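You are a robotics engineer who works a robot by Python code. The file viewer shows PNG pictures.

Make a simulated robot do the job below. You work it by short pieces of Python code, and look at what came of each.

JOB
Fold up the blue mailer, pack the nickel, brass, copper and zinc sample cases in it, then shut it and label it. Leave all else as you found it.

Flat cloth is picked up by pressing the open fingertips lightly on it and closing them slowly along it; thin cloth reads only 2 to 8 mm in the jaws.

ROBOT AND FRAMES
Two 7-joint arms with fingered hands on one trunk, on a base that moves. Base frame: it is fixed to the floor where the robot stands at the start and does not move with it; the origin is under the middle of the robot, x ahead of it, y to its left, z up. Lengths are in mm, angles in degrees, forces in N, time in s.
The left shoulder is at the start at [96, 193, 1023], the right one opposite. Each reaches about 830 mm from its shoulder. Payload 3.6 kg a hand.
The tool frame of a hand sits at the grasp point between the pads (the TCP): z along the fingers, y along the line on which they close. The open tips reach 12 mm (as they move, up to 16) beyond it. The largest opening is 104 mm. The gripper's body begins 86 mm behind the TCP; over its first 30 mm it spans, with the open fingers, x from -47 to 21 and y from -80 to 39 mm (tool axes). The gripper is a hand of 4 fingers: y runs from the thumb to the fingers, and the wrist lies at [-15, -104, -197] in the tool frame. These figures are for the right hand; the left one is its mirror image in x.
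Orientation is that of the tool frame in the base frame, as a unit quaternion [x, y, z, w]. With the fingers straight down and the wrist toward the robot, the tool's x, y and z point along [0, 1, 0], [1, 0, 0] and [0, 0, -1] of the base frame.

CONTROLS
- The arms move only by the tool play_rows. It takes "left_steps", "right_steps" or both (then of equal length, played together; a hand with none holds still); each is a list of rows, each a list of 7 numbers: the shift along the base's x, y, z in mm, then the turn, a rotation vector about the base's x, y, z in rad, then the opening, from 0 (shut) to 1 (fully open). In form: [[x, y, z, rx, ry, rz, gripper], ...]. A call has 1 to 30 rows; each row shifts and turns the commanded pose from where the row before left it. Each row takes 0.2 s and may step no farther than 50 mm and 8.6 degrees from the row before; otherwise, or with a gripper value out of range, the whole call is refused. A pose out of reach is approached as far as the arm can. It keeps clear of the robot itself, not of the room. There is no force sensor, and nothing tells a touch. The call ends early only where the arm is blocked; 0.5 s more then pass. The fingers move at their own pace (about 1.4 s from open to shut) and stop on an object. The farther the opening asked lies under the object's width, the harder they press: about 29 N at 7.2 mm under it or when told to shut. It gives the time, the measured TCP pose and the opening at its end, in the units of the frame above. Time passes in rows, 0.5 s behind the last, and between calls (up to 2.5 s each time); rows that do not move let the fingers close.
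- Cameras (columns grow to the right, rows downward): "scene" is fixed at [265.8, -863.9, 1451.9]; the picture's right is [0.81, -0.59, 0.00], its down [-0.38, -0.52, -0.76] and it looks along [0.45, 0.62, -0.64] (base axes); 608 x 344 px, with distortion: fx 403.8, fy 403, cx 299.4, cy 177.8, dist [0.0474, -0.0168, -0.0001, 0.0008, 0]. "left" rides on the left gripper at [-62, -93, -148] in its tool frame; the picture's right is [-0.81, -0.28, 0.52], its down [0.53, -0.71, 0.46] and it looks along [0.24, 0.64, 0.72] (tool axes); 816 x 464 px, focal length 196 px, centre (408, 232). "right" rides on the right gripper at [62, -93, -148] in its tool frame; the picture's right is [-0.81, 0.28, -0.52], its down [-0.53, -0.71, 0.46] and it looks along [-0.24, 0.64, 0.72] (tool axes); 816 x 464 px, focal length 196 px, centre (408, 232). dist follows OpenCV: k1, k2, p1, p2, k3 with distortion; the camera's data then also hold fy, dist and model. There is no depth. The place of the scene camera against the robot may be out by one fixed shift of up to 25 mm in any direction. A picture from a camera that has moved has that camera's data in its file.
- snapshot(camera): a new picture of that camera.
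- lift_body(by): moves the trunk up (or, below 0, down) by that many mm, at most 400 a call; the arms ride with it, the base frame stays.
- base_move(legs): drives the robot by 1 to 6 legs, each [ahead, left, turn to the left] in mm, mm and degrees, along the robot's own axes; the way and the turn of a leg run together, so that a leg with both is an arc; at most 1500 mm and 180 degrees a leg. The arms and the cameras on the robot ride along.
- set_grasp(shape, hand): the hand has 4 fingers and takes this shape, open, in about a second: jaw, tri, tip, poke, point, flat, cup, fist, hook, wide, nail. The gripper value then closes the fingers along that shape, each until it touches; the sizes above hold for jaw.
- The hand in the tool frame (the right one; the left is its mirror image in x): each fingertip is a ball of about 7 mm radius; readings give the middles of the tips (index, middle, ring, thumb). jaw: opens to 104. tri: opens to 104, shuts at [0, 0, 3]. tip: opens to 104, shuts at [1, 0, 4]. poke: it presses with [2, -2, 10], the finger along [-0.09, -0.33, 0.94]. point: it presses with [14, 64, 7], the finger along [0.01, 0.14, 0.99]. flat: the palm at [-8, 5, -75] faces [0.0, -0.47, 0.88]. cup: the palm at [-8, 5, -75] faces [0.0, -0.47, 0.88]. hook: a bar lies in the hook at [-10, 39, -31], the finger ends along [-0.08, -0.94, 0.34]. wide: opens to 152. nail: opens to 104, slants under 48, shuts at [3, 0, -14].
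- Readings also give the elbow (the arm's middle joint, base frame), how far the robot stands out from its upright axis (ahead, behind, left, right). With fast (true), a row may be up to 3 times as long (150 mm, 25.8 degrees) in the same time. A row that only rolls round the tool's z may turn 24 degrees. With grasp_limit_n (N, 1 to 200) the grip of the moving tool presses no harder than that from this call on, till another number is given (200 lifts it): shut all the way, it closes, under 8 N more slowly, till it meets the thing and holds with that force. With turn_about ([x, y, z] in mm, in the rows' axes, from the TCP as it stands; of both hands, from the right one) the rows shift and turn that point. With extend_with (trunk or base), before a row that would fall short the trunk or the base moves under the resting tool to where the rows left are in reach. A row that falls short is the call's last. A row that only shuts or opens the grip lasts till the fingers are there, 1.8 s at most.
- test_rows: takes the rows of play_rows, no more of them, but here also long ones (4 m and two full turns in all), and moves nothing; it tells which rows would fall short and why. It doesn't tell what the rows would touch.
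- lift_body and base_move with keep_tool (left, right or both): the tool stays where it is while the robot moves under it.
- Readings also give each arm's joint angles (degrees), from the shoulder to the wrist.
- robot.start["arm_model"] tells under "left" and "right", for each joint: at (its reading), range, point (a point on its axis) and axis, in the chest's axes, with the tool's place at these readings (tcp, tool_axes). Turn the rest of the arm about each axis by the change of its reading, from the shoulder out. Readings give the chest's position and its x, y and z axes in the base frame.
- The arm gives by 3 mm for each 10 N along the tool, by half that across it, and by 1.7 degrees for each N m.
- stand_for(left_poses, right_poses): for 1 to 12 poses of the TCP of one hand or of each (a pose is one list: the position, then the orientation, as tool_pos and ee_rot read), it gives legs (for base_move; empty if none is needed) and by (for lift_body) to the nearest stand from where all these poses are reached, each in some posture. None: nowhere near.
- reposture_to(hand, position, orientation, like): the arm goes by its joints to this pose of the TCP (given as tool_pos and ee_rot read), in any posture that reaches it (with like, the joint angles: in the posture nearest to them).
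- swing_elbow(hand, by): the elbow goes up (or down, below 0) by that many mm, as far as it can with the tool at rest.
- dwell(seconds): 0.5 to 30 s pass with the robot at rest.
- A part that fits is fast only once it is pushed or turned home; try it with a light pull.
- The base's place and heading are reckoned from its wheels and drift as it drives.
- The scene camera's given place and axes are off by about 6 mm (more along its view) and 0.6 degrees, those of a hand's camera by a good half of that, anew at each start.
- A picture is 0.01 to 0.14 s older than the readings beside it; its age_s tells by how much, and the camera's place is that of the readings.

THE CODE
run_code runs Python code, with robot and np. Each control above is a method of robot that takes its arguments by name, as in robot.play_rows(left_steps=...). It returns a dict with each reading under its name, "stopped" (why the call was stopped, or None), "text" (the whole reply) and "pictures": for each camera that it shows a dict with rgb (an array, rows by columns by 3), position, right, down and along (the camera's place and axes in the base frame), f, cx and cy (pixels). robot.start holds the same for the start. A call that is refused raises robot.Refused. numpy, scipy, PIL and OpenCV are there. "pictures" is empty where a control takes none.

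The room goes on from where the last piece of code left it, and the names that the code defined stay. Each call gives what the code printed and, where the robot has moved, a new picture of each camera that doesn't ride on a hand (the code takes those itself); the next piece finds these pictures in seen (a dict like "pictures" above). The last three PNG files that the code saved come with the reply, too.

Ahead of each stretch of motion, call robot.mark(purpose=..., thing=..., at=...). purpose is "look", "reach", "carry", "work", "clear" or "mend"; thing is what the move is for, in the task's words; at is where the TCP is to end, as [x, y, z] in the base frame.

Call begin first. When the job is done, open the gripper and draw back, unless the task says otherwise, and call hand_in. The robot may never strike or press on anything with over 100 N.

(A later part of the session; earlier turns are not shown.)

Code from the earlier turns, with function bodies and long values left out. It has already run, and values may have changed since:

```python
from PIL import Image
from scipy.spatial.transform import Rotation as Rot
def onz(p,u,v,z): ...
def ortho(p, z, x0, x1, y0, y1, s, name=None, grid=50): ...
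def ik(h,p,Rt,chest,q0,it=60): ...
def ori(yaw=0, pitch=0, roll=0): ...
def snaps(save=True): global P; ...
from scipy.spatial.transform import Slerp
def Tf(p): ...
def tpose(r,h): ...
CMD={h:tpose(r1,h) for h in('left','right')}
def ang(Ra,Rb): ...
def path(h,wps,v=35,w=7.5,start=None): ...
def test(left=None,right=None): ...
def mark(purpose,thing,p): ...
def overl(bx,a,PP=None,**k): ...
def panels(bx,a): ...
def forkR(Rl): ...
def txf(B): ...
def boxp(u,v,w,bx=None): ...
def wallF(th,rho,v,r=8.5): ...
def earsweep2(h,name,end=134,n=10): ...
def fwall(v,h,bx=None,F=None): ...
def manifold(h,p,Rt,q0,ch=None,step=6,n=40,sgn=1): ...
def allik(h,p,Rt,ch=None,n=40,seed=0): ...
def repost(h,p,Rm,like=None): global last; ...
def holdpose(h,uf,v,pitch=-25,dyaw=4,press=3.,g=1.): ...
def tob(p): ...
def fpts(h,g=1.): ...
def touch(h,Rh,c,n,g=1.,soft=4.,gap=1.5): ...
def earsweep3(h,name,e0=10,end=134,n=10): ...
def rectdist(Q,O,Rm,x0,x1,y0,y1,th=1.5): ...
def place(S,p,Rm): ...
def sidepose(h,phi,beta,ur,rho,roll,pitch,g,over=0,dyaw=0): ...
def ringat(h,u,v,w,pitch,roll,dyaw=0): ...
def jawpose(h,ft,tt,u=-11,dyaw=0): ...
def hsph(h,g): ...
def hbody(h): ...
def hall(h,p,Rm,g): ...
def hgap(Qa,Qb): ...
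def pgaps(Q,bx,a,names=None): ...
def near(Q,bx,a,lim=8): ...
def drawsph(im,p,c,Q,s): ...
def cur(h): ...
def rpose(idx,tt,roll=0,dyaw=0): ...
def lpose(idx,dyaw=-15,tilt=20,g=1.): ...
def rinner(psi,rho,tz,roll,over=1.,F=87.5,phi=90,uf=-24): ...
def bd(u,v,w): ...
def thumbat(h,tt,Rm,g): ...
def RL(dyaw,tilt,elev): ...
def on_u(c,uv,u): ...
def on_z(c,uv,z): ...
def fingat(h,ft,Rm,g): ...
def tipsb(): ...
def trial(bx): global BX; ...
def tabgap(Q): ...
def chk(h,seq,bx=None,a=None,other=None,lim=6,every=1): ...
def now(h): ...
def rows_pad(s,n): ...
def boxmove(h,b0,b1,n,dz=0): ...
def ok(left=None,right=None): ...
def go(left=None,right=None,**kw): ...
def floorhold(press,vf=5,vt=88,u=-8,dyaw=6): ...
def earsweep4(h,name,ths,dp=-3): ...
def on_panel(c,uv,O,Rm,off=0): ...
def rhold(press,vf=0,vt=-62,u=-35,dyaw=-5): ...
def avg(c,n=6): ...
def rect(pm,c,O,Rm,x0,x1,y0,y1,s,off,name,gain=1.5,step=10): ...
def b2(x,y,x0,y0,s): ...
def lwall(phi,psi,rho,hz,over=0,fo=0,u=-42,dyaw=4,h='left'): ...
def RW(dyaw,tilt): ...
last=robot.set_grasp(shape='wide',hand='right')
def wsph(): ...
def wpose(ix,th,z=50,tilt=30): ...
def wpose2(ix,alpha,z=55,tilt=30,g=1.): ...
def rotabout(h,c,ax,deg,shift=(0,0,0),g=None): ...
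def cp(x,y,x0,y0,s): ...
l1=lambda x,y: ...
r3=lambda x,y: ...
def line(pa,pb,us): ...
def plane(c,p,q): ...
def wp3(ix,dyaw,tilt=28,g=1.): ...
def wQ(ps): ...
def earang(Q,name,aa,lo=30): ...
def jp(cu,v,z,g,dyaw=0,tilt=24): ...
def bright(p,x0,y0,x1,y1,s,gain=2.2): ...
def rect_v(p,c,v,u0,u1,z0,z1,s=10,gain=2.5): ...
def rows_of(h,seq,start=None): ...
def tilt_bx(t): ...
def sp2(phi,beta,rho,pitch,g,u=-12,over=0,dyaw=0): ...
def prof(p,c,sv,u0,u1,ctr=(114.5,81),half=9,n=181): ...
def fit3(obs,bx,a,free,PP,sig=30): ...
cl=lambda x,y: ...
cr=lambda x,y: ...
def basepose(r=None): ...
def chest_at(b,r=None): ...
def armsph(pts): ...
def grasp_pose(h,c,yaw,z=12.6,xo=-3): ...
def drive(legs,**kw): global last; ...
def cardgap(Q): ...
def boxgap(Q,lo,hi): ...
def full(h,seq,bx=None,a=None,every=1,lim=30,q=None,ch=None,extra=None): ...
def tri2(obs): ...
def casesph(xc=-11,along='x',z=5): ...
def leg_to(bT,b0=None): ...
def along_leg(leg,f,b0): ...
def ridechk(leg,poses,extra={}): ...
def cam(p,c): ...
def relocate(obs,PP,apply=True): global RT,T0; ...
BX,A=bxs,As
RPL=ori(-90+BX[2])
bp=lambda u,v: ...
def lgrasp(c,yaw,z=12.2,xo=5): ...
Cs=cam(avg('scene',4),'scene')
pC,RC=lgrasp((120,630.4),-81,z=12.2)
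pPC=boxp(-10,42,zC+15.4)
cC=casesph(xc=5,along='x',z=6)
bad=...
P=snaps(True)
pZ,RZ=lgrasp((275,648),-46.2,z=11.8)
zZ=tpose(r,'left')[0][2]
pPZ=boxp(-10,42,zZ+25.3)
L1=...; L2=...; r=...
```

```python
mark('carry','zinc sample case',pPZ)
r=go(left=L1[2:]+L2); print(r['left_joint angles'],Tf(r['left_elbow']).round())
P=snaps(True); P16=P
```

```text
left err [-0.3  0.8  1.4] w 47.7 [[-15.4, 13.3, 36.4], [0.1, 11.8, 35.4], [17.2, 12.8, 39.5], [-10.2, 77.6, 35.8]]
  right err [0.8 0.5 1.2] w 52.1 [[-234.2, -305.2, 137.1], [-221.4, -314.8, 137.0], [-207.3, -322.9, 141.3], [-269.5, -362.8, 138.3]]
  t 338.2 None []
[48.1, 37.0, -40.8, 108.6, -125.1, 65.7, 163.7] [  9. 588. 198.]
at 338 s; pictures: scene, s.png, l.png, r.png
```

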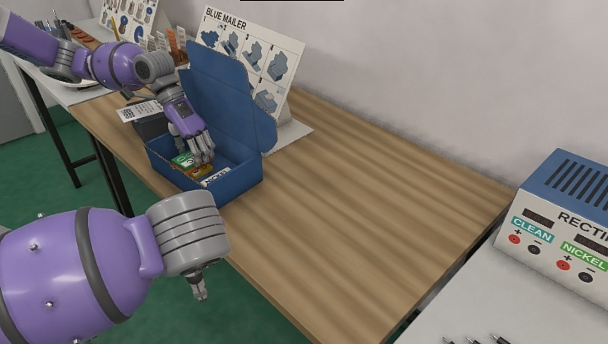

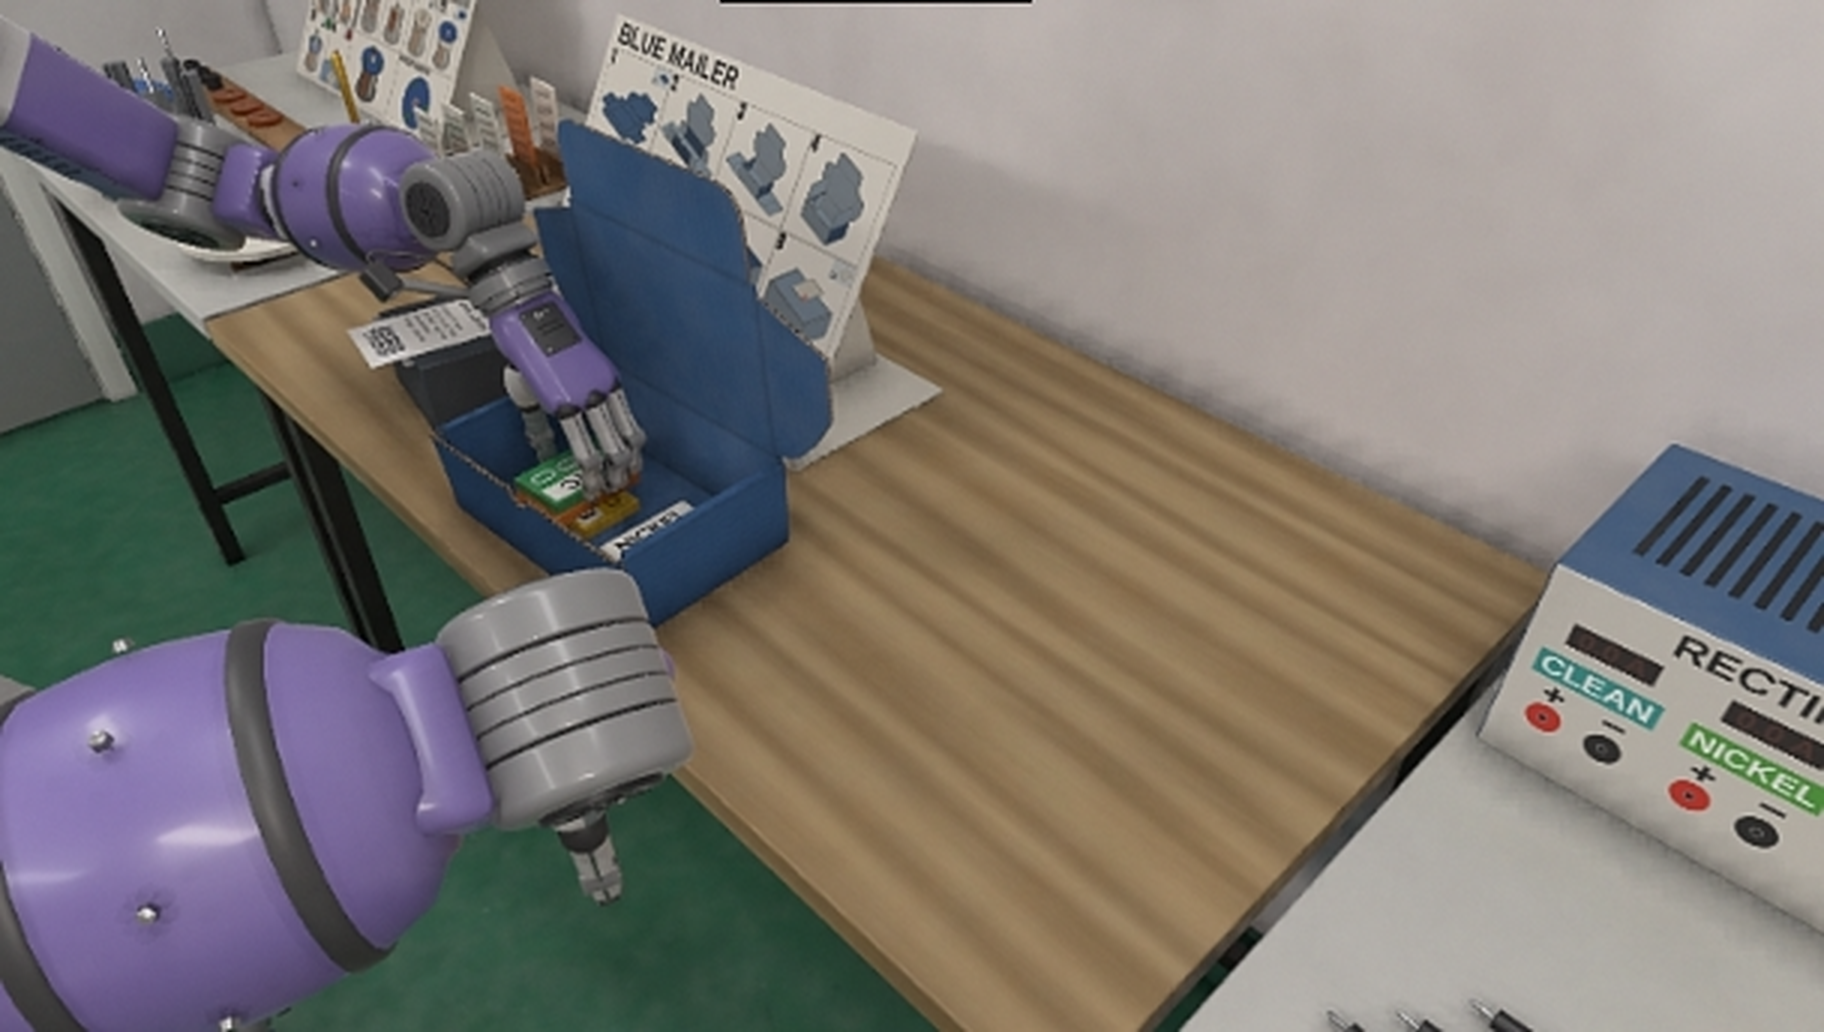

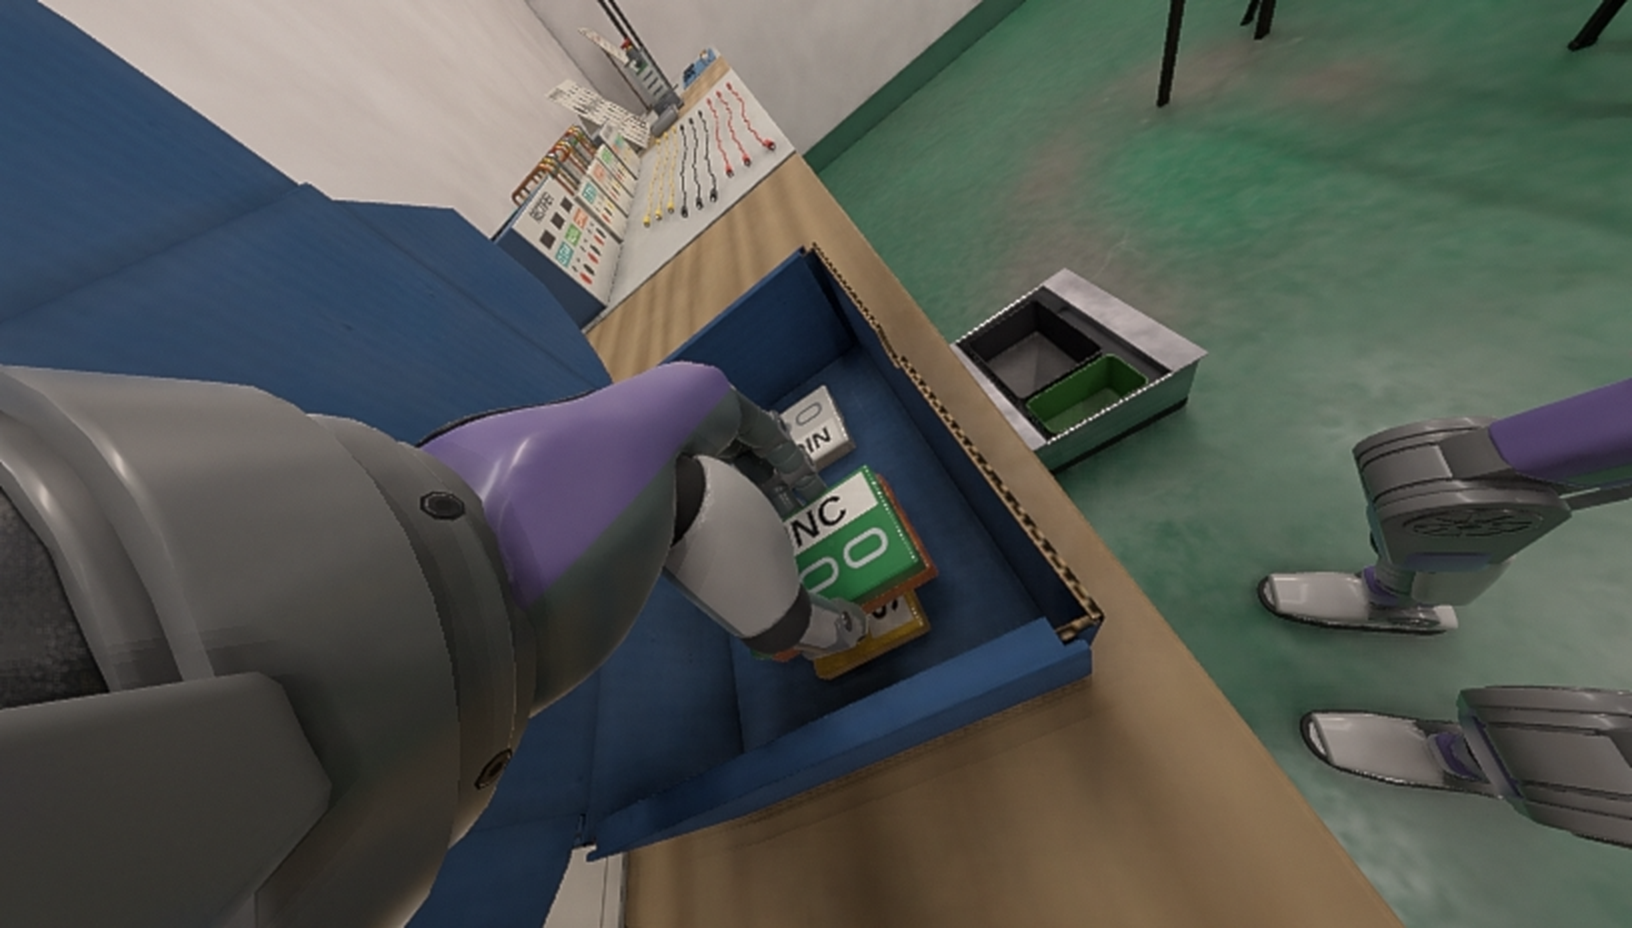

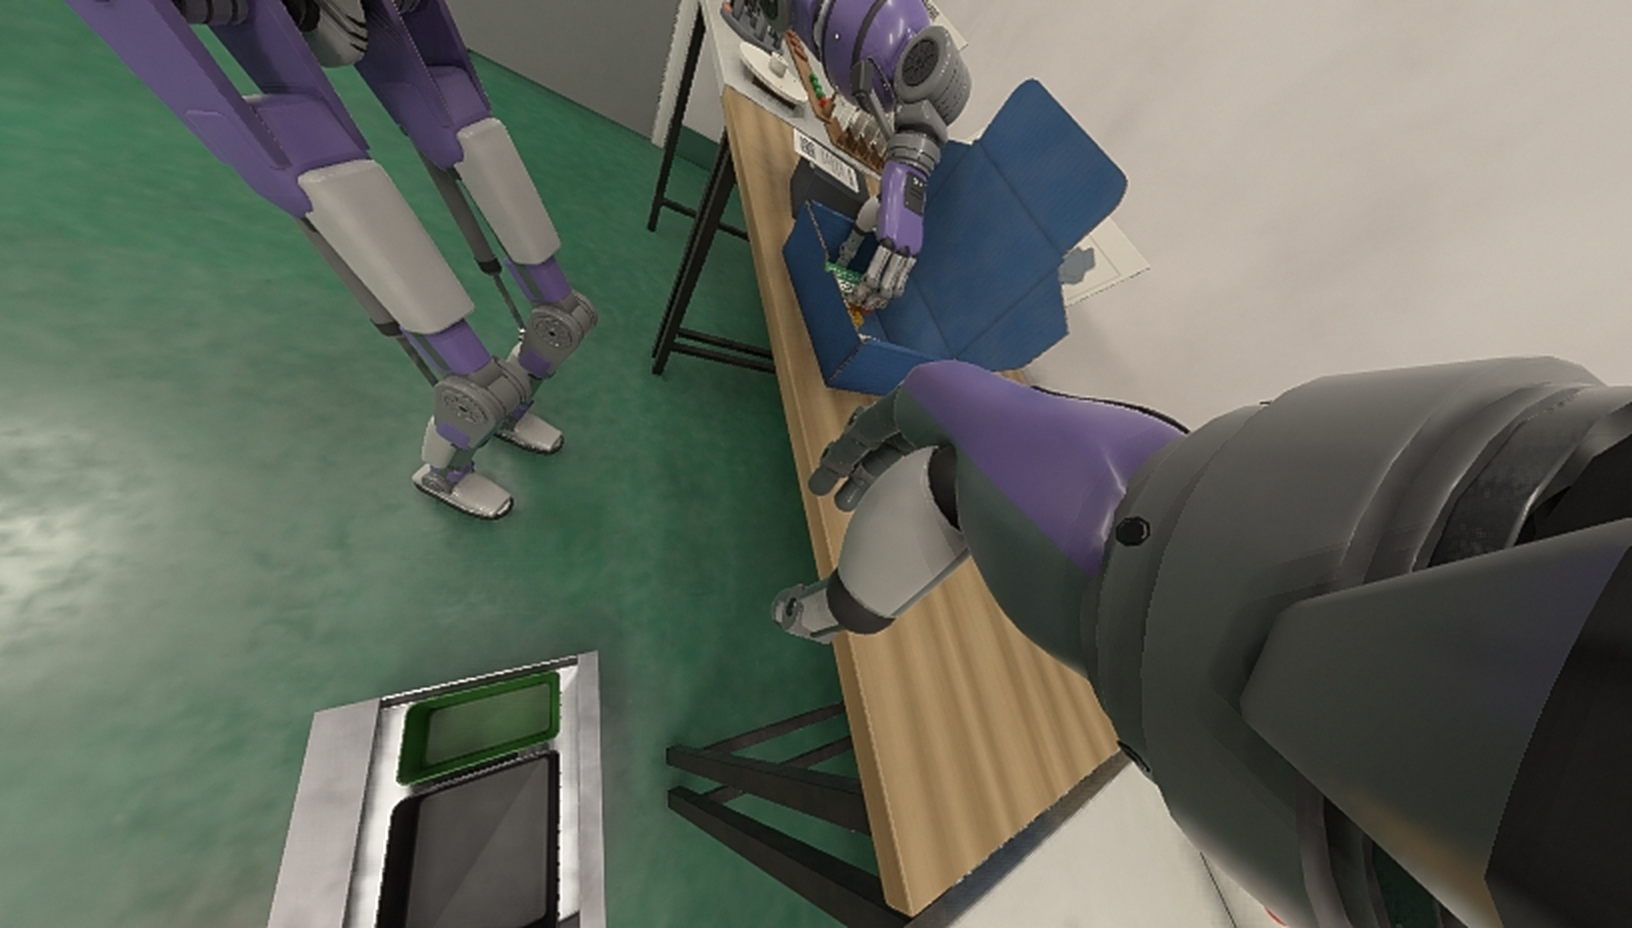

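```python
def AW(phi,th,tuck=0,thR=None):
    a=dict(A); a['lid']=180-A['B']-phi; a['wL']=th; a['wR']=th if thR is None else thR; a['tuck']=tuck; return a
def wingpose(h,phi,th,s=106,hh=39,tau=20,lag=0,bx=None,off=0):
    sv=1 if h=='left' else -1; n='wL' if h=='left' else 'wR'
    O,Rm=panels(bx or BX,AW(phi,th))[1][n]; p=O+Rm@[s,sv*hh,off]
    O2,R2=panels(bx or BX,AW(phi,th+lag))[1][n]
    es=R2[:,0]; ew=sv*R2[:,1]; y=R2[:,2]; t=np.radians(tau); z=-np.cos(t)*es-np.sin(t)*ew
    Rt=np.stack([np.cross(y,z),y,z],1); return p-Rt@[0,0,3],Rt
phi0=180-A['B']-A['lid']; print(phi0)
for b in [(-300,151,3.3),(-335,149,3.3)]:
  ch=chest_at(b)
  for tau,lag in((20,0),(35,0),(20,30)):
    print('base',b,'tau',tau,'lag',lag)
    for h in('right','left'):
        q=np.array([95,45,-85,80,70,-55,-110.]) if h=='right' else np.array([95,45,-85,80,-70,55,110.])
        out=[]
        for phi,th in [(phi0,100),(phi0,75),(phi0,50),(phi0,25),(phi0,0)]:
            p,Rt=wingpose(h,phi,th,tau=tau,lag=lag*max(0,1-th/50)); q,e,er,mg,pts=ik(h,p,Rt,ch,q,it=30); out.append((th,q.round().astype(int).tolist(),round(e),round(mg),round(np.linalg.norm(pts[5]-pts[1]))))
            if th==100: q100=q
        q=q100
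        for phi in (70,55,38):
            p,Rt=wingpose(h,phi,100,tau=tau); q,e,er,mg,pts=ik(h,p,Rt,ch,q,it=30); out.append((-phi,q.round().astype(int).tolist(),round(e),round(mg),round(np.linalg.norm(pts[5]-pts[1]))))
        print('  ',h,[out[i] for i in (4,2,0,7)])
for phi,th in[(phi0,0),(phi0,50),(phi0,100),(55,100),(38,100)]:
    for tau in(20,35): print(phi,th,tau,near(hall('right',*wingpose('right',phi,th,tau=tau),0.03),BX,AW(phi,th),12))
```

```text
86.32917465680251
base (-300, 151, 3.3) tau 20 lag 0
   right [(0, [105, 32, -84, 67, 117, -107, -148], 0, 8, 533), (50, [85, 51, -61, 101, 109, -77, -95], 0, 38, 428), (100, [85, 57, -69, 127, 65, -54, -19], 0, 17, 322), (-38, [22, 58, -56, 134, -55, -32, 15], 0, 10, 287)]
   left [(0, [114, 32, -102, 67, -52, 100, 26], 0, 15, 534), (50, [92, 54, -70, 100, -67, 73, 82], 0, 42, 430), (100, [76, 56, -58, 127, -115, 59, 157], 0, 15, 323), (-38, [-10, 8, -3, 134, -123, 33, 56], 0, 10, 287)]
base (-300, 151, 3.3) tau 35 lag 0
   right [(0, [97, 35, -71, 65, 118, -109, -158], 0, 6, 539), (50, [74, 58, -54, 108, 110, -65, -108], 0, 36, 402), (100, [77, 59, -68, 135, 40, -53, -12], 0, 9, 282), (-38, [17, 52, -56, 126, -90, -35, 33], 0, 18, 326)]
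   left [(0, [109, 37, -96, 64, -46, 100, 15], 0, 15, 540), (50, [70, 57, -48, 107, -71, 69, 72], 0, 37, 404), (100, [47, 44, -31, 135, -136, 69, 145], 0, 9, 283), (-38, [4, 45, -38, 126, -98, -22, 37], 0, 18, 326)]
base (-300, 151, 3.3) tau 20 lag 30
   right [(0, [95, 43, -69, 81, 115, -93, -119], 0, 22, 495), (50, [85, 51, -61, 101, 109, -77, -95], 0, 38, 428), (100, [85, 57, -69, 127, 65, -54, -19], 0, 17, 322), (-38, [22, 58, -56, 134, -55, -32, 15], 0, 10, 287)]
   left [(0, [105, 45, -86, 80, -56, 86, 55], 0, 29, 496), (50, [92, 54, -70, 100, -67, 73, 82], 0, 42, 430), (100, [76, 56, -58, 127, -115, 59, 157], 0, 15, 323), (-38, [-10, 8, -3, 134, -123, 33, 56], 0, 10, 287)]
base (-335, 149, 3.3) tau 20 lag 0
   right [(0, [106, 25, -84, 50, 115, -111, -156], 0, 4, 568), (50, [87, 46, -61, 91, 108, -80, -99], 0, 35, 463), (100, [87, 54, -69, 119, 69, -54, -24], 0, 25, 356), (-38, [25, 54, -51, 130, -45, -28, 9], 0, 14, 306)]
   left [(0, [114, 24, -103, 50, -51, 105, 19], 0, 10, 569), (50, [96, 49, -74, 90, -65, 75, 77], 0, 40, 465), (100, [83, 54, -65, 119, -111, 55, 153], 0, 19, 357), (-38, [-2, 8, -3, 130, -126, 35, 60], 0, 14, 306)]
base (-335, 149, 3.3) tau 35 lag 0
   right [(0, [100, 27, -73, 47, 115, -113, -166], 0, 2, 573), (50, [76, 52, -52, 99, 109, -70, -110], 0, 45, 436), (100, [79, 56, -67, 128, 45, -51, -17], 0, 16, 316), (-38, [16, 47, -46, 122, -88, -26, 32], 0, 22, 341)]
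   left [(0, [110, 28, -99, 46, -45, 106, 8], 0, 9, 575), (50, [77, 53, -54, 98, -69, 70, 68], 0, 45, 438), (100, [55, 45, -37, 128, -133, 64, 145], 0, 16, 317), (-38, [7, 40, -33, 122, -96, -15, 36], 0, 22, 342)]
base (-335, 149, 3.3) tau 20 lag 30
   right [(0, [97, 37, -70, 68, 114, -96, -125], 0, 19, 529), (50, [87, 46, -61, 91, 108, -80, -99], 0, 35, 463), (100, [87, 54, -69, 119, 69, -54, -24], 0, 25, 356), (-38, [25, 54, -51, 130, -45, -28, 9], 0, 14, 306)]
   left [(0, [107, 38, -89, 68, -54, 89, 50], 0, 26, 531), (50, [96, 49, -74, 90, -65, 75, 77], 0, 40, 465), (100, [83, 54, -65, 119, -111, 55, 153], 0, 19, 357), (-38, [-2, 8, -3, 130, -126, 35, 60], 0, 14, 306)]
86.32917465680251 0 20 {'lid': 7.9, 'wR': 0.5}
86.32917465680251 0 35 {'lid': 11.5, 'wR': 0.5}
86.32917465680251 50 20 {'lid': 7.9, 'wR': 0.5}
86.32917465680251 50 35 {'lid': 11.5, 'wR': 0.5}
86.32917465680251 100 20 {'lid': 3.4, 'tuck': 8.1, 'wR': 0.5}
86.32917465680251 100 35 {'lid': 7.4, 'wR': 0.5}
55 100 20 {'lid': 3.4, 'tuck': 8.1, 'wR': 0.5}
55 100 35 {'lid': 7.4, 'wR': 0.5}
38 100 20 {'lid': 3.4, 'tuck': 8.1, 'wR': 0.5}
38 100 35 {'lid': 7.4, 'wR': 0.5}
at 338 s; pictures: none, as the robot has not moved
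```

```python
L1=path('left',[(pPZ+[0,0,1],RPL,0.66,2),(pPZ+[0,0,40],RPL,0.66,2),(pPZ+[0,8,78],ori(-92),0.6,1),((118,275,145),ori(-106),0.5,2),((122,335,172),ori(-122),0.45,3)])
ql=full('left',L1,lim=22)
bC=np.array([-345,150,3.3]); leg=leg_to(bC); print(leg,[along_leg(leg,f,basepose()).round() for f in(.25,.5,.75)])
ridechk(leg,{'left':(L1[-1],ql),'right':((*CMD['right'],0.5),np.array(last['right_joint angles']))})
print(ok(left=L1))
```

```text
l 0 [109, 217, 38] [41, 29, -29, 108, -130, 74, 157] e 0 0 mg 15 el [-24, 565, 168] {'hand-iL': 22.0, 'arm-wL': 21.7}
   l 1 [109, 217, 39] [39, 24, -24, 108, -133, 79, 153] e 0 0 mg 19 el [-41, 549, 155] {'hand-iL': 18.3, 'arm-wL': 22.0}
   l 2 [109, 217, 52] [39, 22, -21, 110, -133, 82, 152] e 0 0 mg 20 el [-44, 541, 151] {'hand-iL': 18.3, 'arm-tuck': 25.3}
   l 3 [109, 217, 78] [41, 22, -20, 113, -133, 87, 155] e 0 0 mg 17 el [-37, 535, 155] {'hand-iL': 18.4, 'arm-tuck': 23.9}
   l 4 [109, 225, 116] [46, 26, -21, 115, -124, 90, 155] e 0 0 mg 17 el [-7, 545, 176] {'hand-tuck': 14.2, 'arm-tuck': 26.5}
   l 5 [113, 247, 133] [51, 35, -25, 114, -112, 87, 152] e 0 0 mg 20 el [19, 578, 207] {'hand-tuck': 11.6, 'arm-tuck': 37.7}
   l 6 [118, 275, 145] [55, 45, -30, 113, -100, 82, 145] e 0 0 mg 27 el [38, 614, 245] {'hand-tuck': 11.4}
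   l 7 [120, 297, 156] [61, 53, -37, 113, -90, 79, 139] e 0 0 mg 31 el [48, 640, 281] {'hand-tuck': 16.6}
   l 8 [121, 317, 165] [67, 59, -44, 112, -82, 77, 132] e 0 0 mg 32 el [53, 658, 311] {}
   l 9 [122, 335, 172] [72, 63, -50, 111, -75, 77, 124] e 0 0 mg 33 el [55, 669, 334] {}
[np.float64(21.49059921971075), np.float64(-202.63012825010898), np.float64(30.47271794832287)] [array([-340.,  302.,  -20.]), array([-348.,  252.,  -12.]), array([-350.,  201.,   -4.])]
f 0.17 [-335.  318.  -22.]
   l 0 [111, 342, 172] [76, 64, -55, 111, -74, 75, 124] e 0 0 mg 33 el [16, 672, 345] {}
   r 0 [-75, -185, 140] [54, 68, -28, 86, 107, -85, -78] e 0 0 mg 30 el [-381, -181, 328] {}
f 0.33 [-343.  285.  -17.]
   l 0 [99, 349, 172] [76, 64, -55, 111, -74, 75, 124] e 0 0 mg 33 el [-24, 669, 345] {}
   r 0 [-39, -193, 140] [54, 68, -28, 86, 107, -85, -78] e 0 0 mg 30 el [-345, -216, 328] {}
f 0.5 [-348.  252.  -12.]
   l 0 [87, 354, 172] [76, 64, -55, 111, -74, 75, 124] e 0 0 mg 33 el [-65, 662, 345] {}
   r 0 [-3, -197, 140] [54, 68, -28, 86, 107, -85, -78] e 0 0 mg 30 el [-305, -248, 328] {}
f 0.67 [-350.  218.   -7.]
   l 0 [74, 358, 172] [76, 64, -55, 111, -74, 75, 124] e 0 0 mg 33 el [-104, 651, 345] {}
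   r 0 [33, -199, 140] [54, 68, -28, 86, 107, -85, -78] e 0 0 mg 30 el [-263, -276, 328] {}
f 0.83 [-349.  184.   -2.]
   l 0 [61, 361, 172] [76, 64, -55, 111, -74, 75, 124] e 0 0 mg 33 el [-142, 637, 345] {}
   r 0 [70, -197, 140] [54, 68, -28, 86, 107, -85, -78] e 0 0 mg 30 el [-219, -300, 328] {}
f 1.0 [-345.  150.    3.]
   l 0 [47, 363, 172] [76, 64, -55, 111, -74, 75, 124] e 0 0 mg 33 el [-179, 620, 345] {}
   r 0 [106, -192, 140] [54, 68, -28, 86, 107, -85, -78] e 0 0 mg 30 el [-172, -321, 328] {}
True
at 338 s; pictures: scene
```

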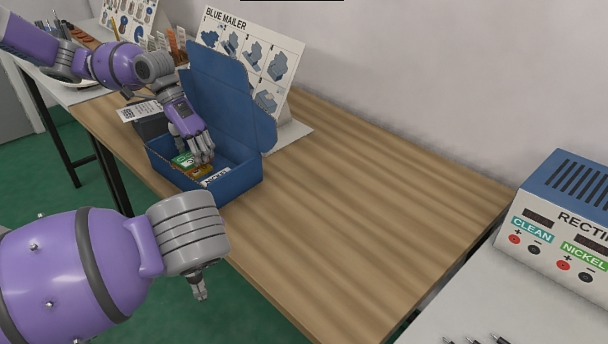

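```python
L1=path('left',[(pPZ+[0,0,1],RPL,0.66,2),(pPZ+[0,0,40],RPL,0.66,2),(pPZ+[-4,8,78],ori(-91),0.6,1),((108,275,145),ori(-104),0.5,2),((120,335,172),ori(-122),0.45,3)])
mark('clear','zinc sample case',(120,335,172))
r=go(left=L1)
if not r['stopped']:
    mark('reach','blue mailer',wingpose('left',phi0,0)[0])
    r=drive([leg]); print(r['left_joint angles'],r['right_joint angles'])
P=snaps(True); P17=P
overl(BX,A)
```

```text
left err [-1.3 -0.4 -0.5] w 46.8 [[-15.1, 137.3, 167.9], [-2.7, 127.1, 167.8], [11.6, 117.2, 171.3], [25.0, 183.2, 168.8]]
  right err [1.1 0.4 1. ] w 52.1 [[-233.9, -305.3, 136.9], [-221.1, -315.0, 136.8], [-207.0, -323.1, 141.1], [-269.2, -362.9, 138.1]]
  t 341.3 None []
stopped None base [-343.2  154.3    3.2] t 343.8 [('left', array([ 44.5, 363.5, 170. ])), ('right', array([ 100. , -192.1,  142. ]))]
[57.7, 53.4, -28.5, 111.1, -83.5, 89.3, 127.1] [51.9, 66.4, -23.9, 86.5, 105.4, -87.2, -77.2]
at 344 s; pictures: scene, s.png, l.png, r.png
```

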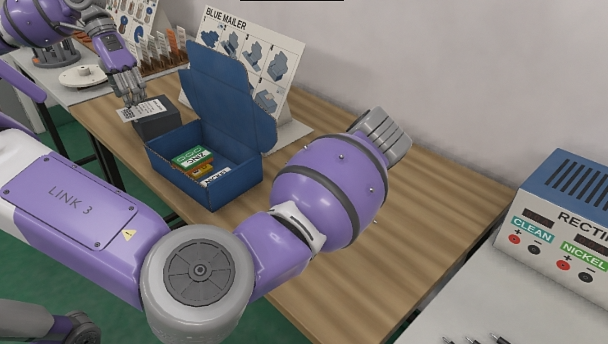

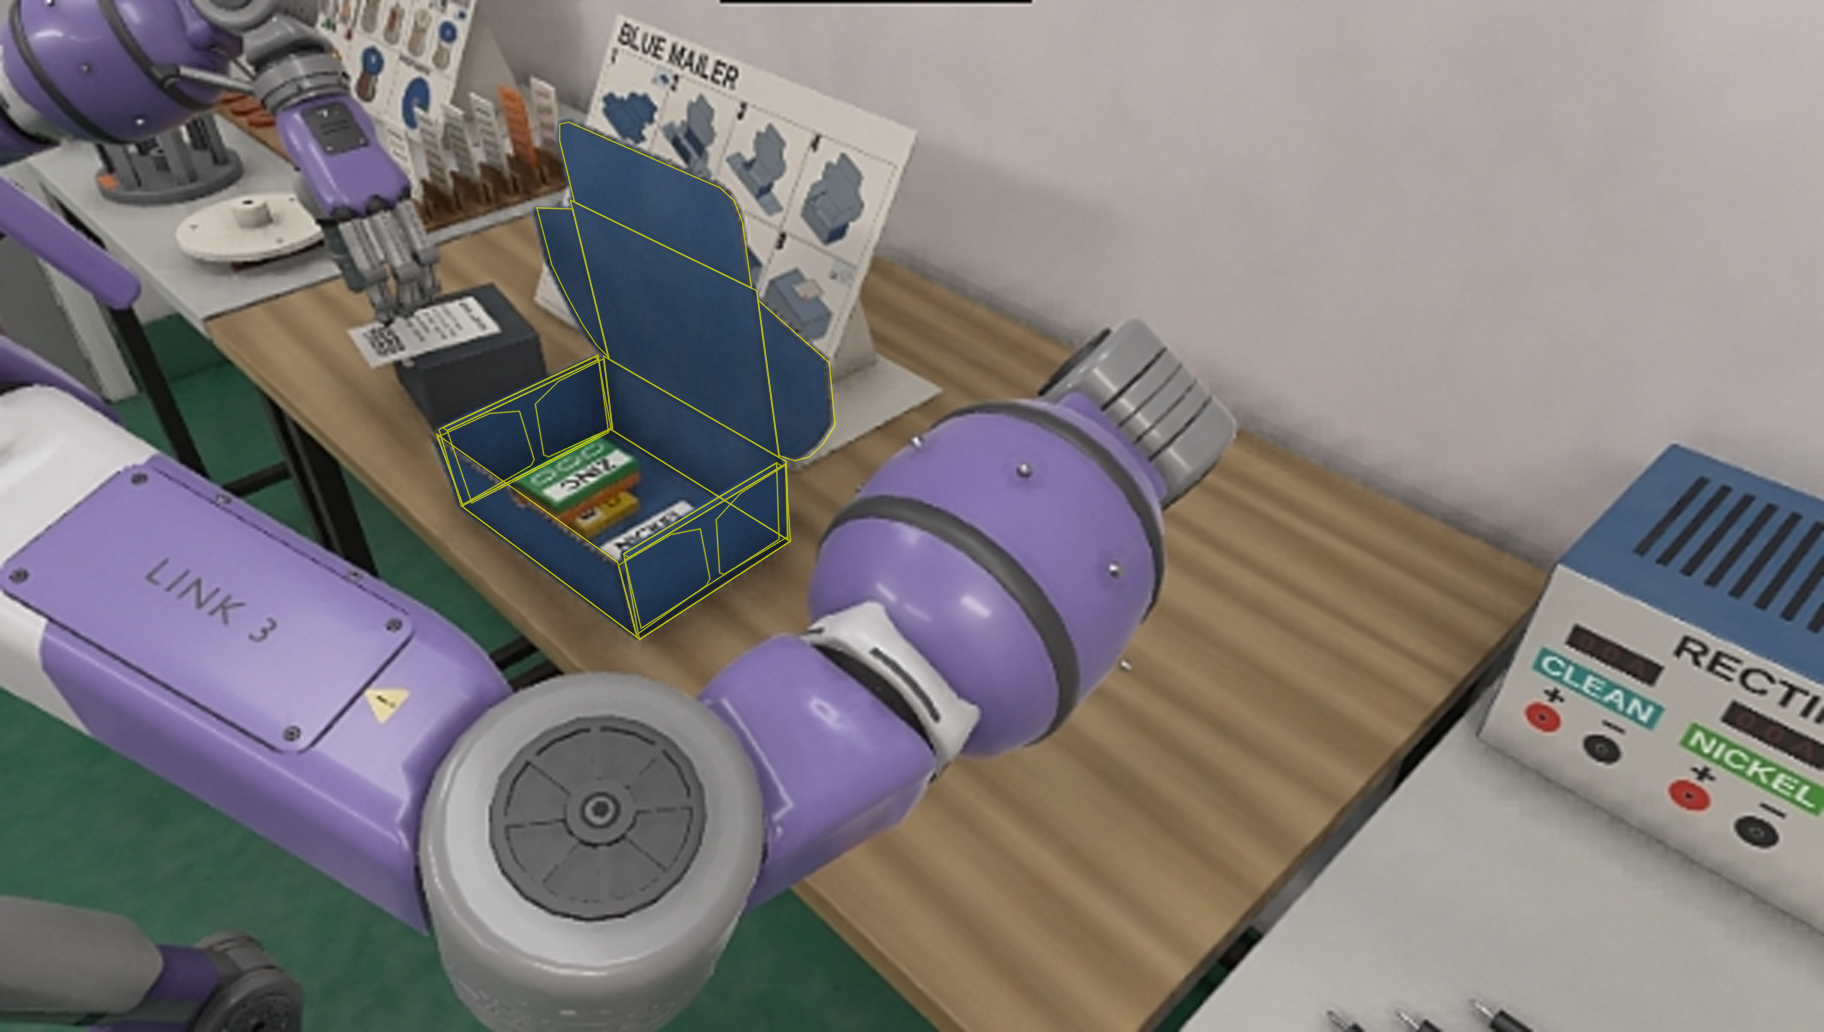

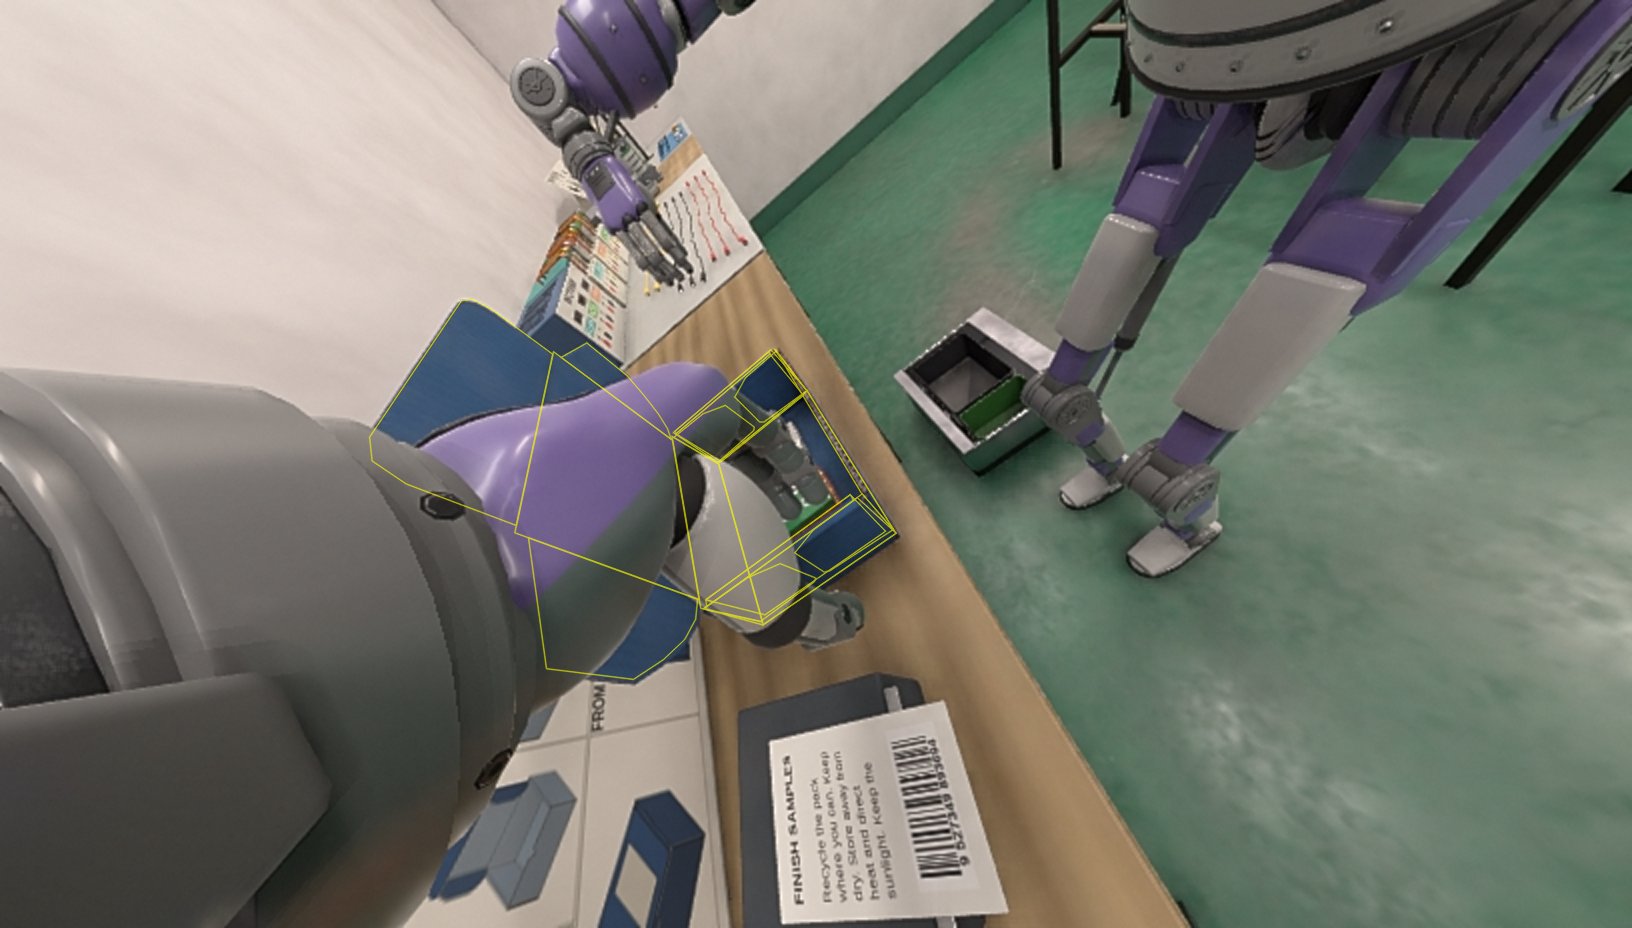

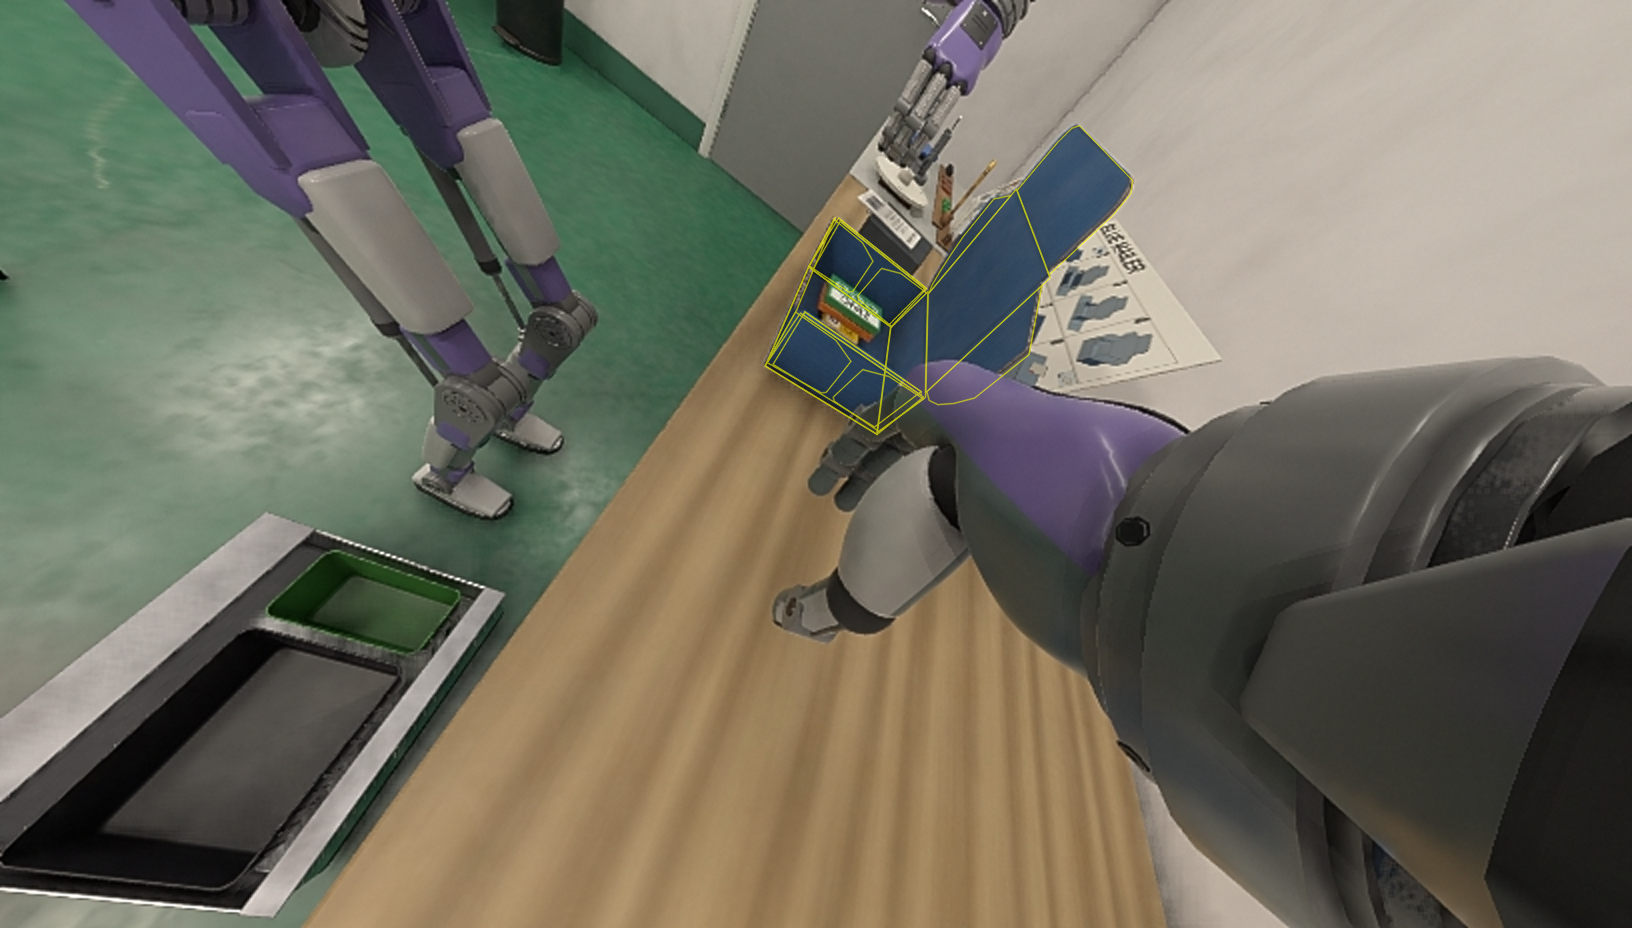

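```python
BX[1]+=0.8
TAU=22;SS=106;HH=40
def wp(h,phi,th,lag=0,**k): return wingpose(h,phi,th,s=SS,hh=HH,tau=TAU,lag=lag,**k)
AP={};FO={};DN={}
for h,sv in(('left',1),('right',-1)):
    p,Rt=wp(h,phi0,2 if h=='right' else -2,lag=20 if h=='right' else 24)
    pre=p+bd(-2,sv*42,30); mid=p+bd(-42,sv*80,32)
    Rmid=Slerp([0,1],Rot.from_matrix([CMD[h][1],Rt]))(0.68).as_matrix()
    AP[h]=path(h,[(mid,Rmid,0.45,7),(pre,Rt,0.45,4),(p,Rt,0.42,3)])
    FO[h]=[(*wp(h,phi0,th,lag=np.interp(th,[2,60,85],[20,6,0])),0.0) for th in np.linspace(2,99,13)[1:]]
    DN[h]=[(*wp(h,ph,99),0.0) for ph in np.linspace(phi0,38,9)[1:]]
    print(h); q=full(h,AP[h],every=2,lim=14)
    print(max(ang(a[1],b[1]) for a,b in zip([AP[h][-1]]+FO[h],FO[h])))
print(ok(left=AP['left'],right=AP['right']))
test(left=AP['left'][::2]+FO['left']+DN['left'],right=AP['right'][::2]+FO['right']+DN['right'])
```

```text
left
   l 0 [60, 377, 182] [69, 59, -41, 106, -75, 85, 116] e 0 0 mg 30 el [-170, 610, 317] {}
   l 2 [89, 395, 202] [86, 60, -59, 95, -65, 87, 97] e 0 0 mg 28 el [-146, 611, 359] {}
   l 4 [116, 404, 215] [99, 56, -73, 84, -58, 90, 79] e 0 0 mg 25 el [-120, 600, 388] {}
   l 6 [141, 406, 220] [107, 51, -84, 74, -53, 94, 61] e 0 0 mg 21 el [-94, 581, 409] {}
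   l 8 [167, 393, 220] [112, 44, -90, 64, -51, 97, 47] e 0 0 mg 18 el [-65, 553, 420] {}
   l 10 [183, 370, 218] [113, 37, -94, 57, -49, 99, 36] e 0 0 mg 16 el [-44, 525, 426] {}
   l 12 [187, 344, 202] [112, 35, -95, 58, -49, 96, 37] e 0 0 mg 19 el [-36, 513, 419] {'hand-wL': 9.3}
   l 13 [188, 328, 188] [110, 33, -95, 58, -50, 94, 38] e 0 0 mg 21 el [-32, 507, 412] {'hand-wL': 8.4}
8.083333333333329
right
   r 0 [109, -166, 160] [60, 66, -31, 88, 108, -89, -80] e 0 0 mg 26 el [-162, -311, 328] {}
   r 2 [127, -119, 191] [75, 62, -44, 86, 112, -92, -88] e 0 0 mg 23 el [-124, -296, 342] {}
   r 4 [146, -80, 212] [88, 56, -56, 82, 115, -95, -98] e 0 0 mg 20 el [-87, -275, 359] {}
   r 6 [164, -49, 220] [96, 50, -65, 75, 118, -98, -112] e 0 0 mg 17 el [-55, -249, 374] {}
   r 8 [188, -29, 220] [101, 42, -70, 65, 118, -102, -126] e 0 0 mg 13 el [-26, -216, 385] {}
   r 10 [202, -9, 218] [104, 36, -74, 57, 117, -106, -140] e 0 0 mg 9 el [-7, -185, 392] {}
   r 12 [202, 18, 202] [102, 34, -74, 58, 116, -103, -138] e 0 0 mg 12 el [-2, -173, 383] {'hand-wR': 10.8}
   r 13 [202, 33, 188] [100, 32, -73, 58, 115, -101, -137] e 0 0 mg 14 el [0, -165, 374] {'hand-wR': 10.6}
8.083333333333332
True
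TEST: every row is in reach
left fingertips at the last pose, as now bent (base frame): [[502.0, -33.0, 912.0], [506.0, -31.0, 928.0], [506.0, -28.0, 946.0], [484.0, 26.0, 910.0]]
right fingertips at the last pose, as now bent (base frame): [[531.0, -165.0, 910.0], [536.0, -166.0, 926.0], [537.0, -167.0, 942.0], [540.0, -231.0, 907.0]]
at 344 s; pictures: scene
```

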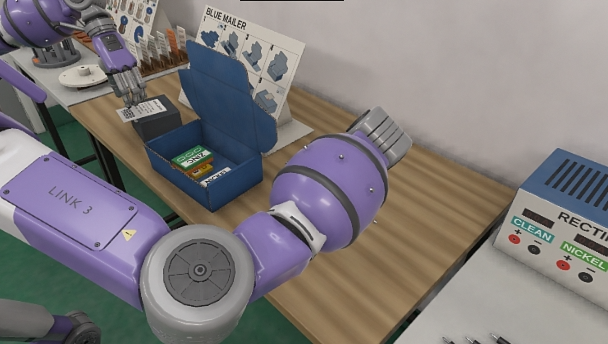

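```python
mark('reach','blue mailer',AP['left'][-1][0])
r=go(left=AP['left'],right=AP['right'],grasp_limit_n=24)
print(r['left_joint angles'],r['right_joint angles'],[round(ang(tpose(r,h)[1],CMD[h][1]),1) for h in CMD])
P=snaps(True); overl(BX,A)
```

```text
left err [ 1.7 -1.7  2.2] w 44.2 [[48.5, 138.4, 182.5], [53.4, 124.5, 190.0], [57.8, 111.0, 200.0], [104.2, 156.4, 189.3]]
  right err [ 0.8 -1.  -1.4] w 43.1 [[45.8, -141.5, 178.6], [50.9, -126.6, 185.5], [53.1, -114.3, 195.3], [100.7, -158.8, 186.1]]
  t 347.6 None []
[98.3, 31.4, -68.3, 57.7, -68.1, 103.4, 43.7] [95.5, 29.7, -62.2, 57.4, 106.9, -106.1, -135.8] [np.float64(0.2), np.float64(0.1)]
at 348 s; pictures: scene, s.png, l.png, r.png
```

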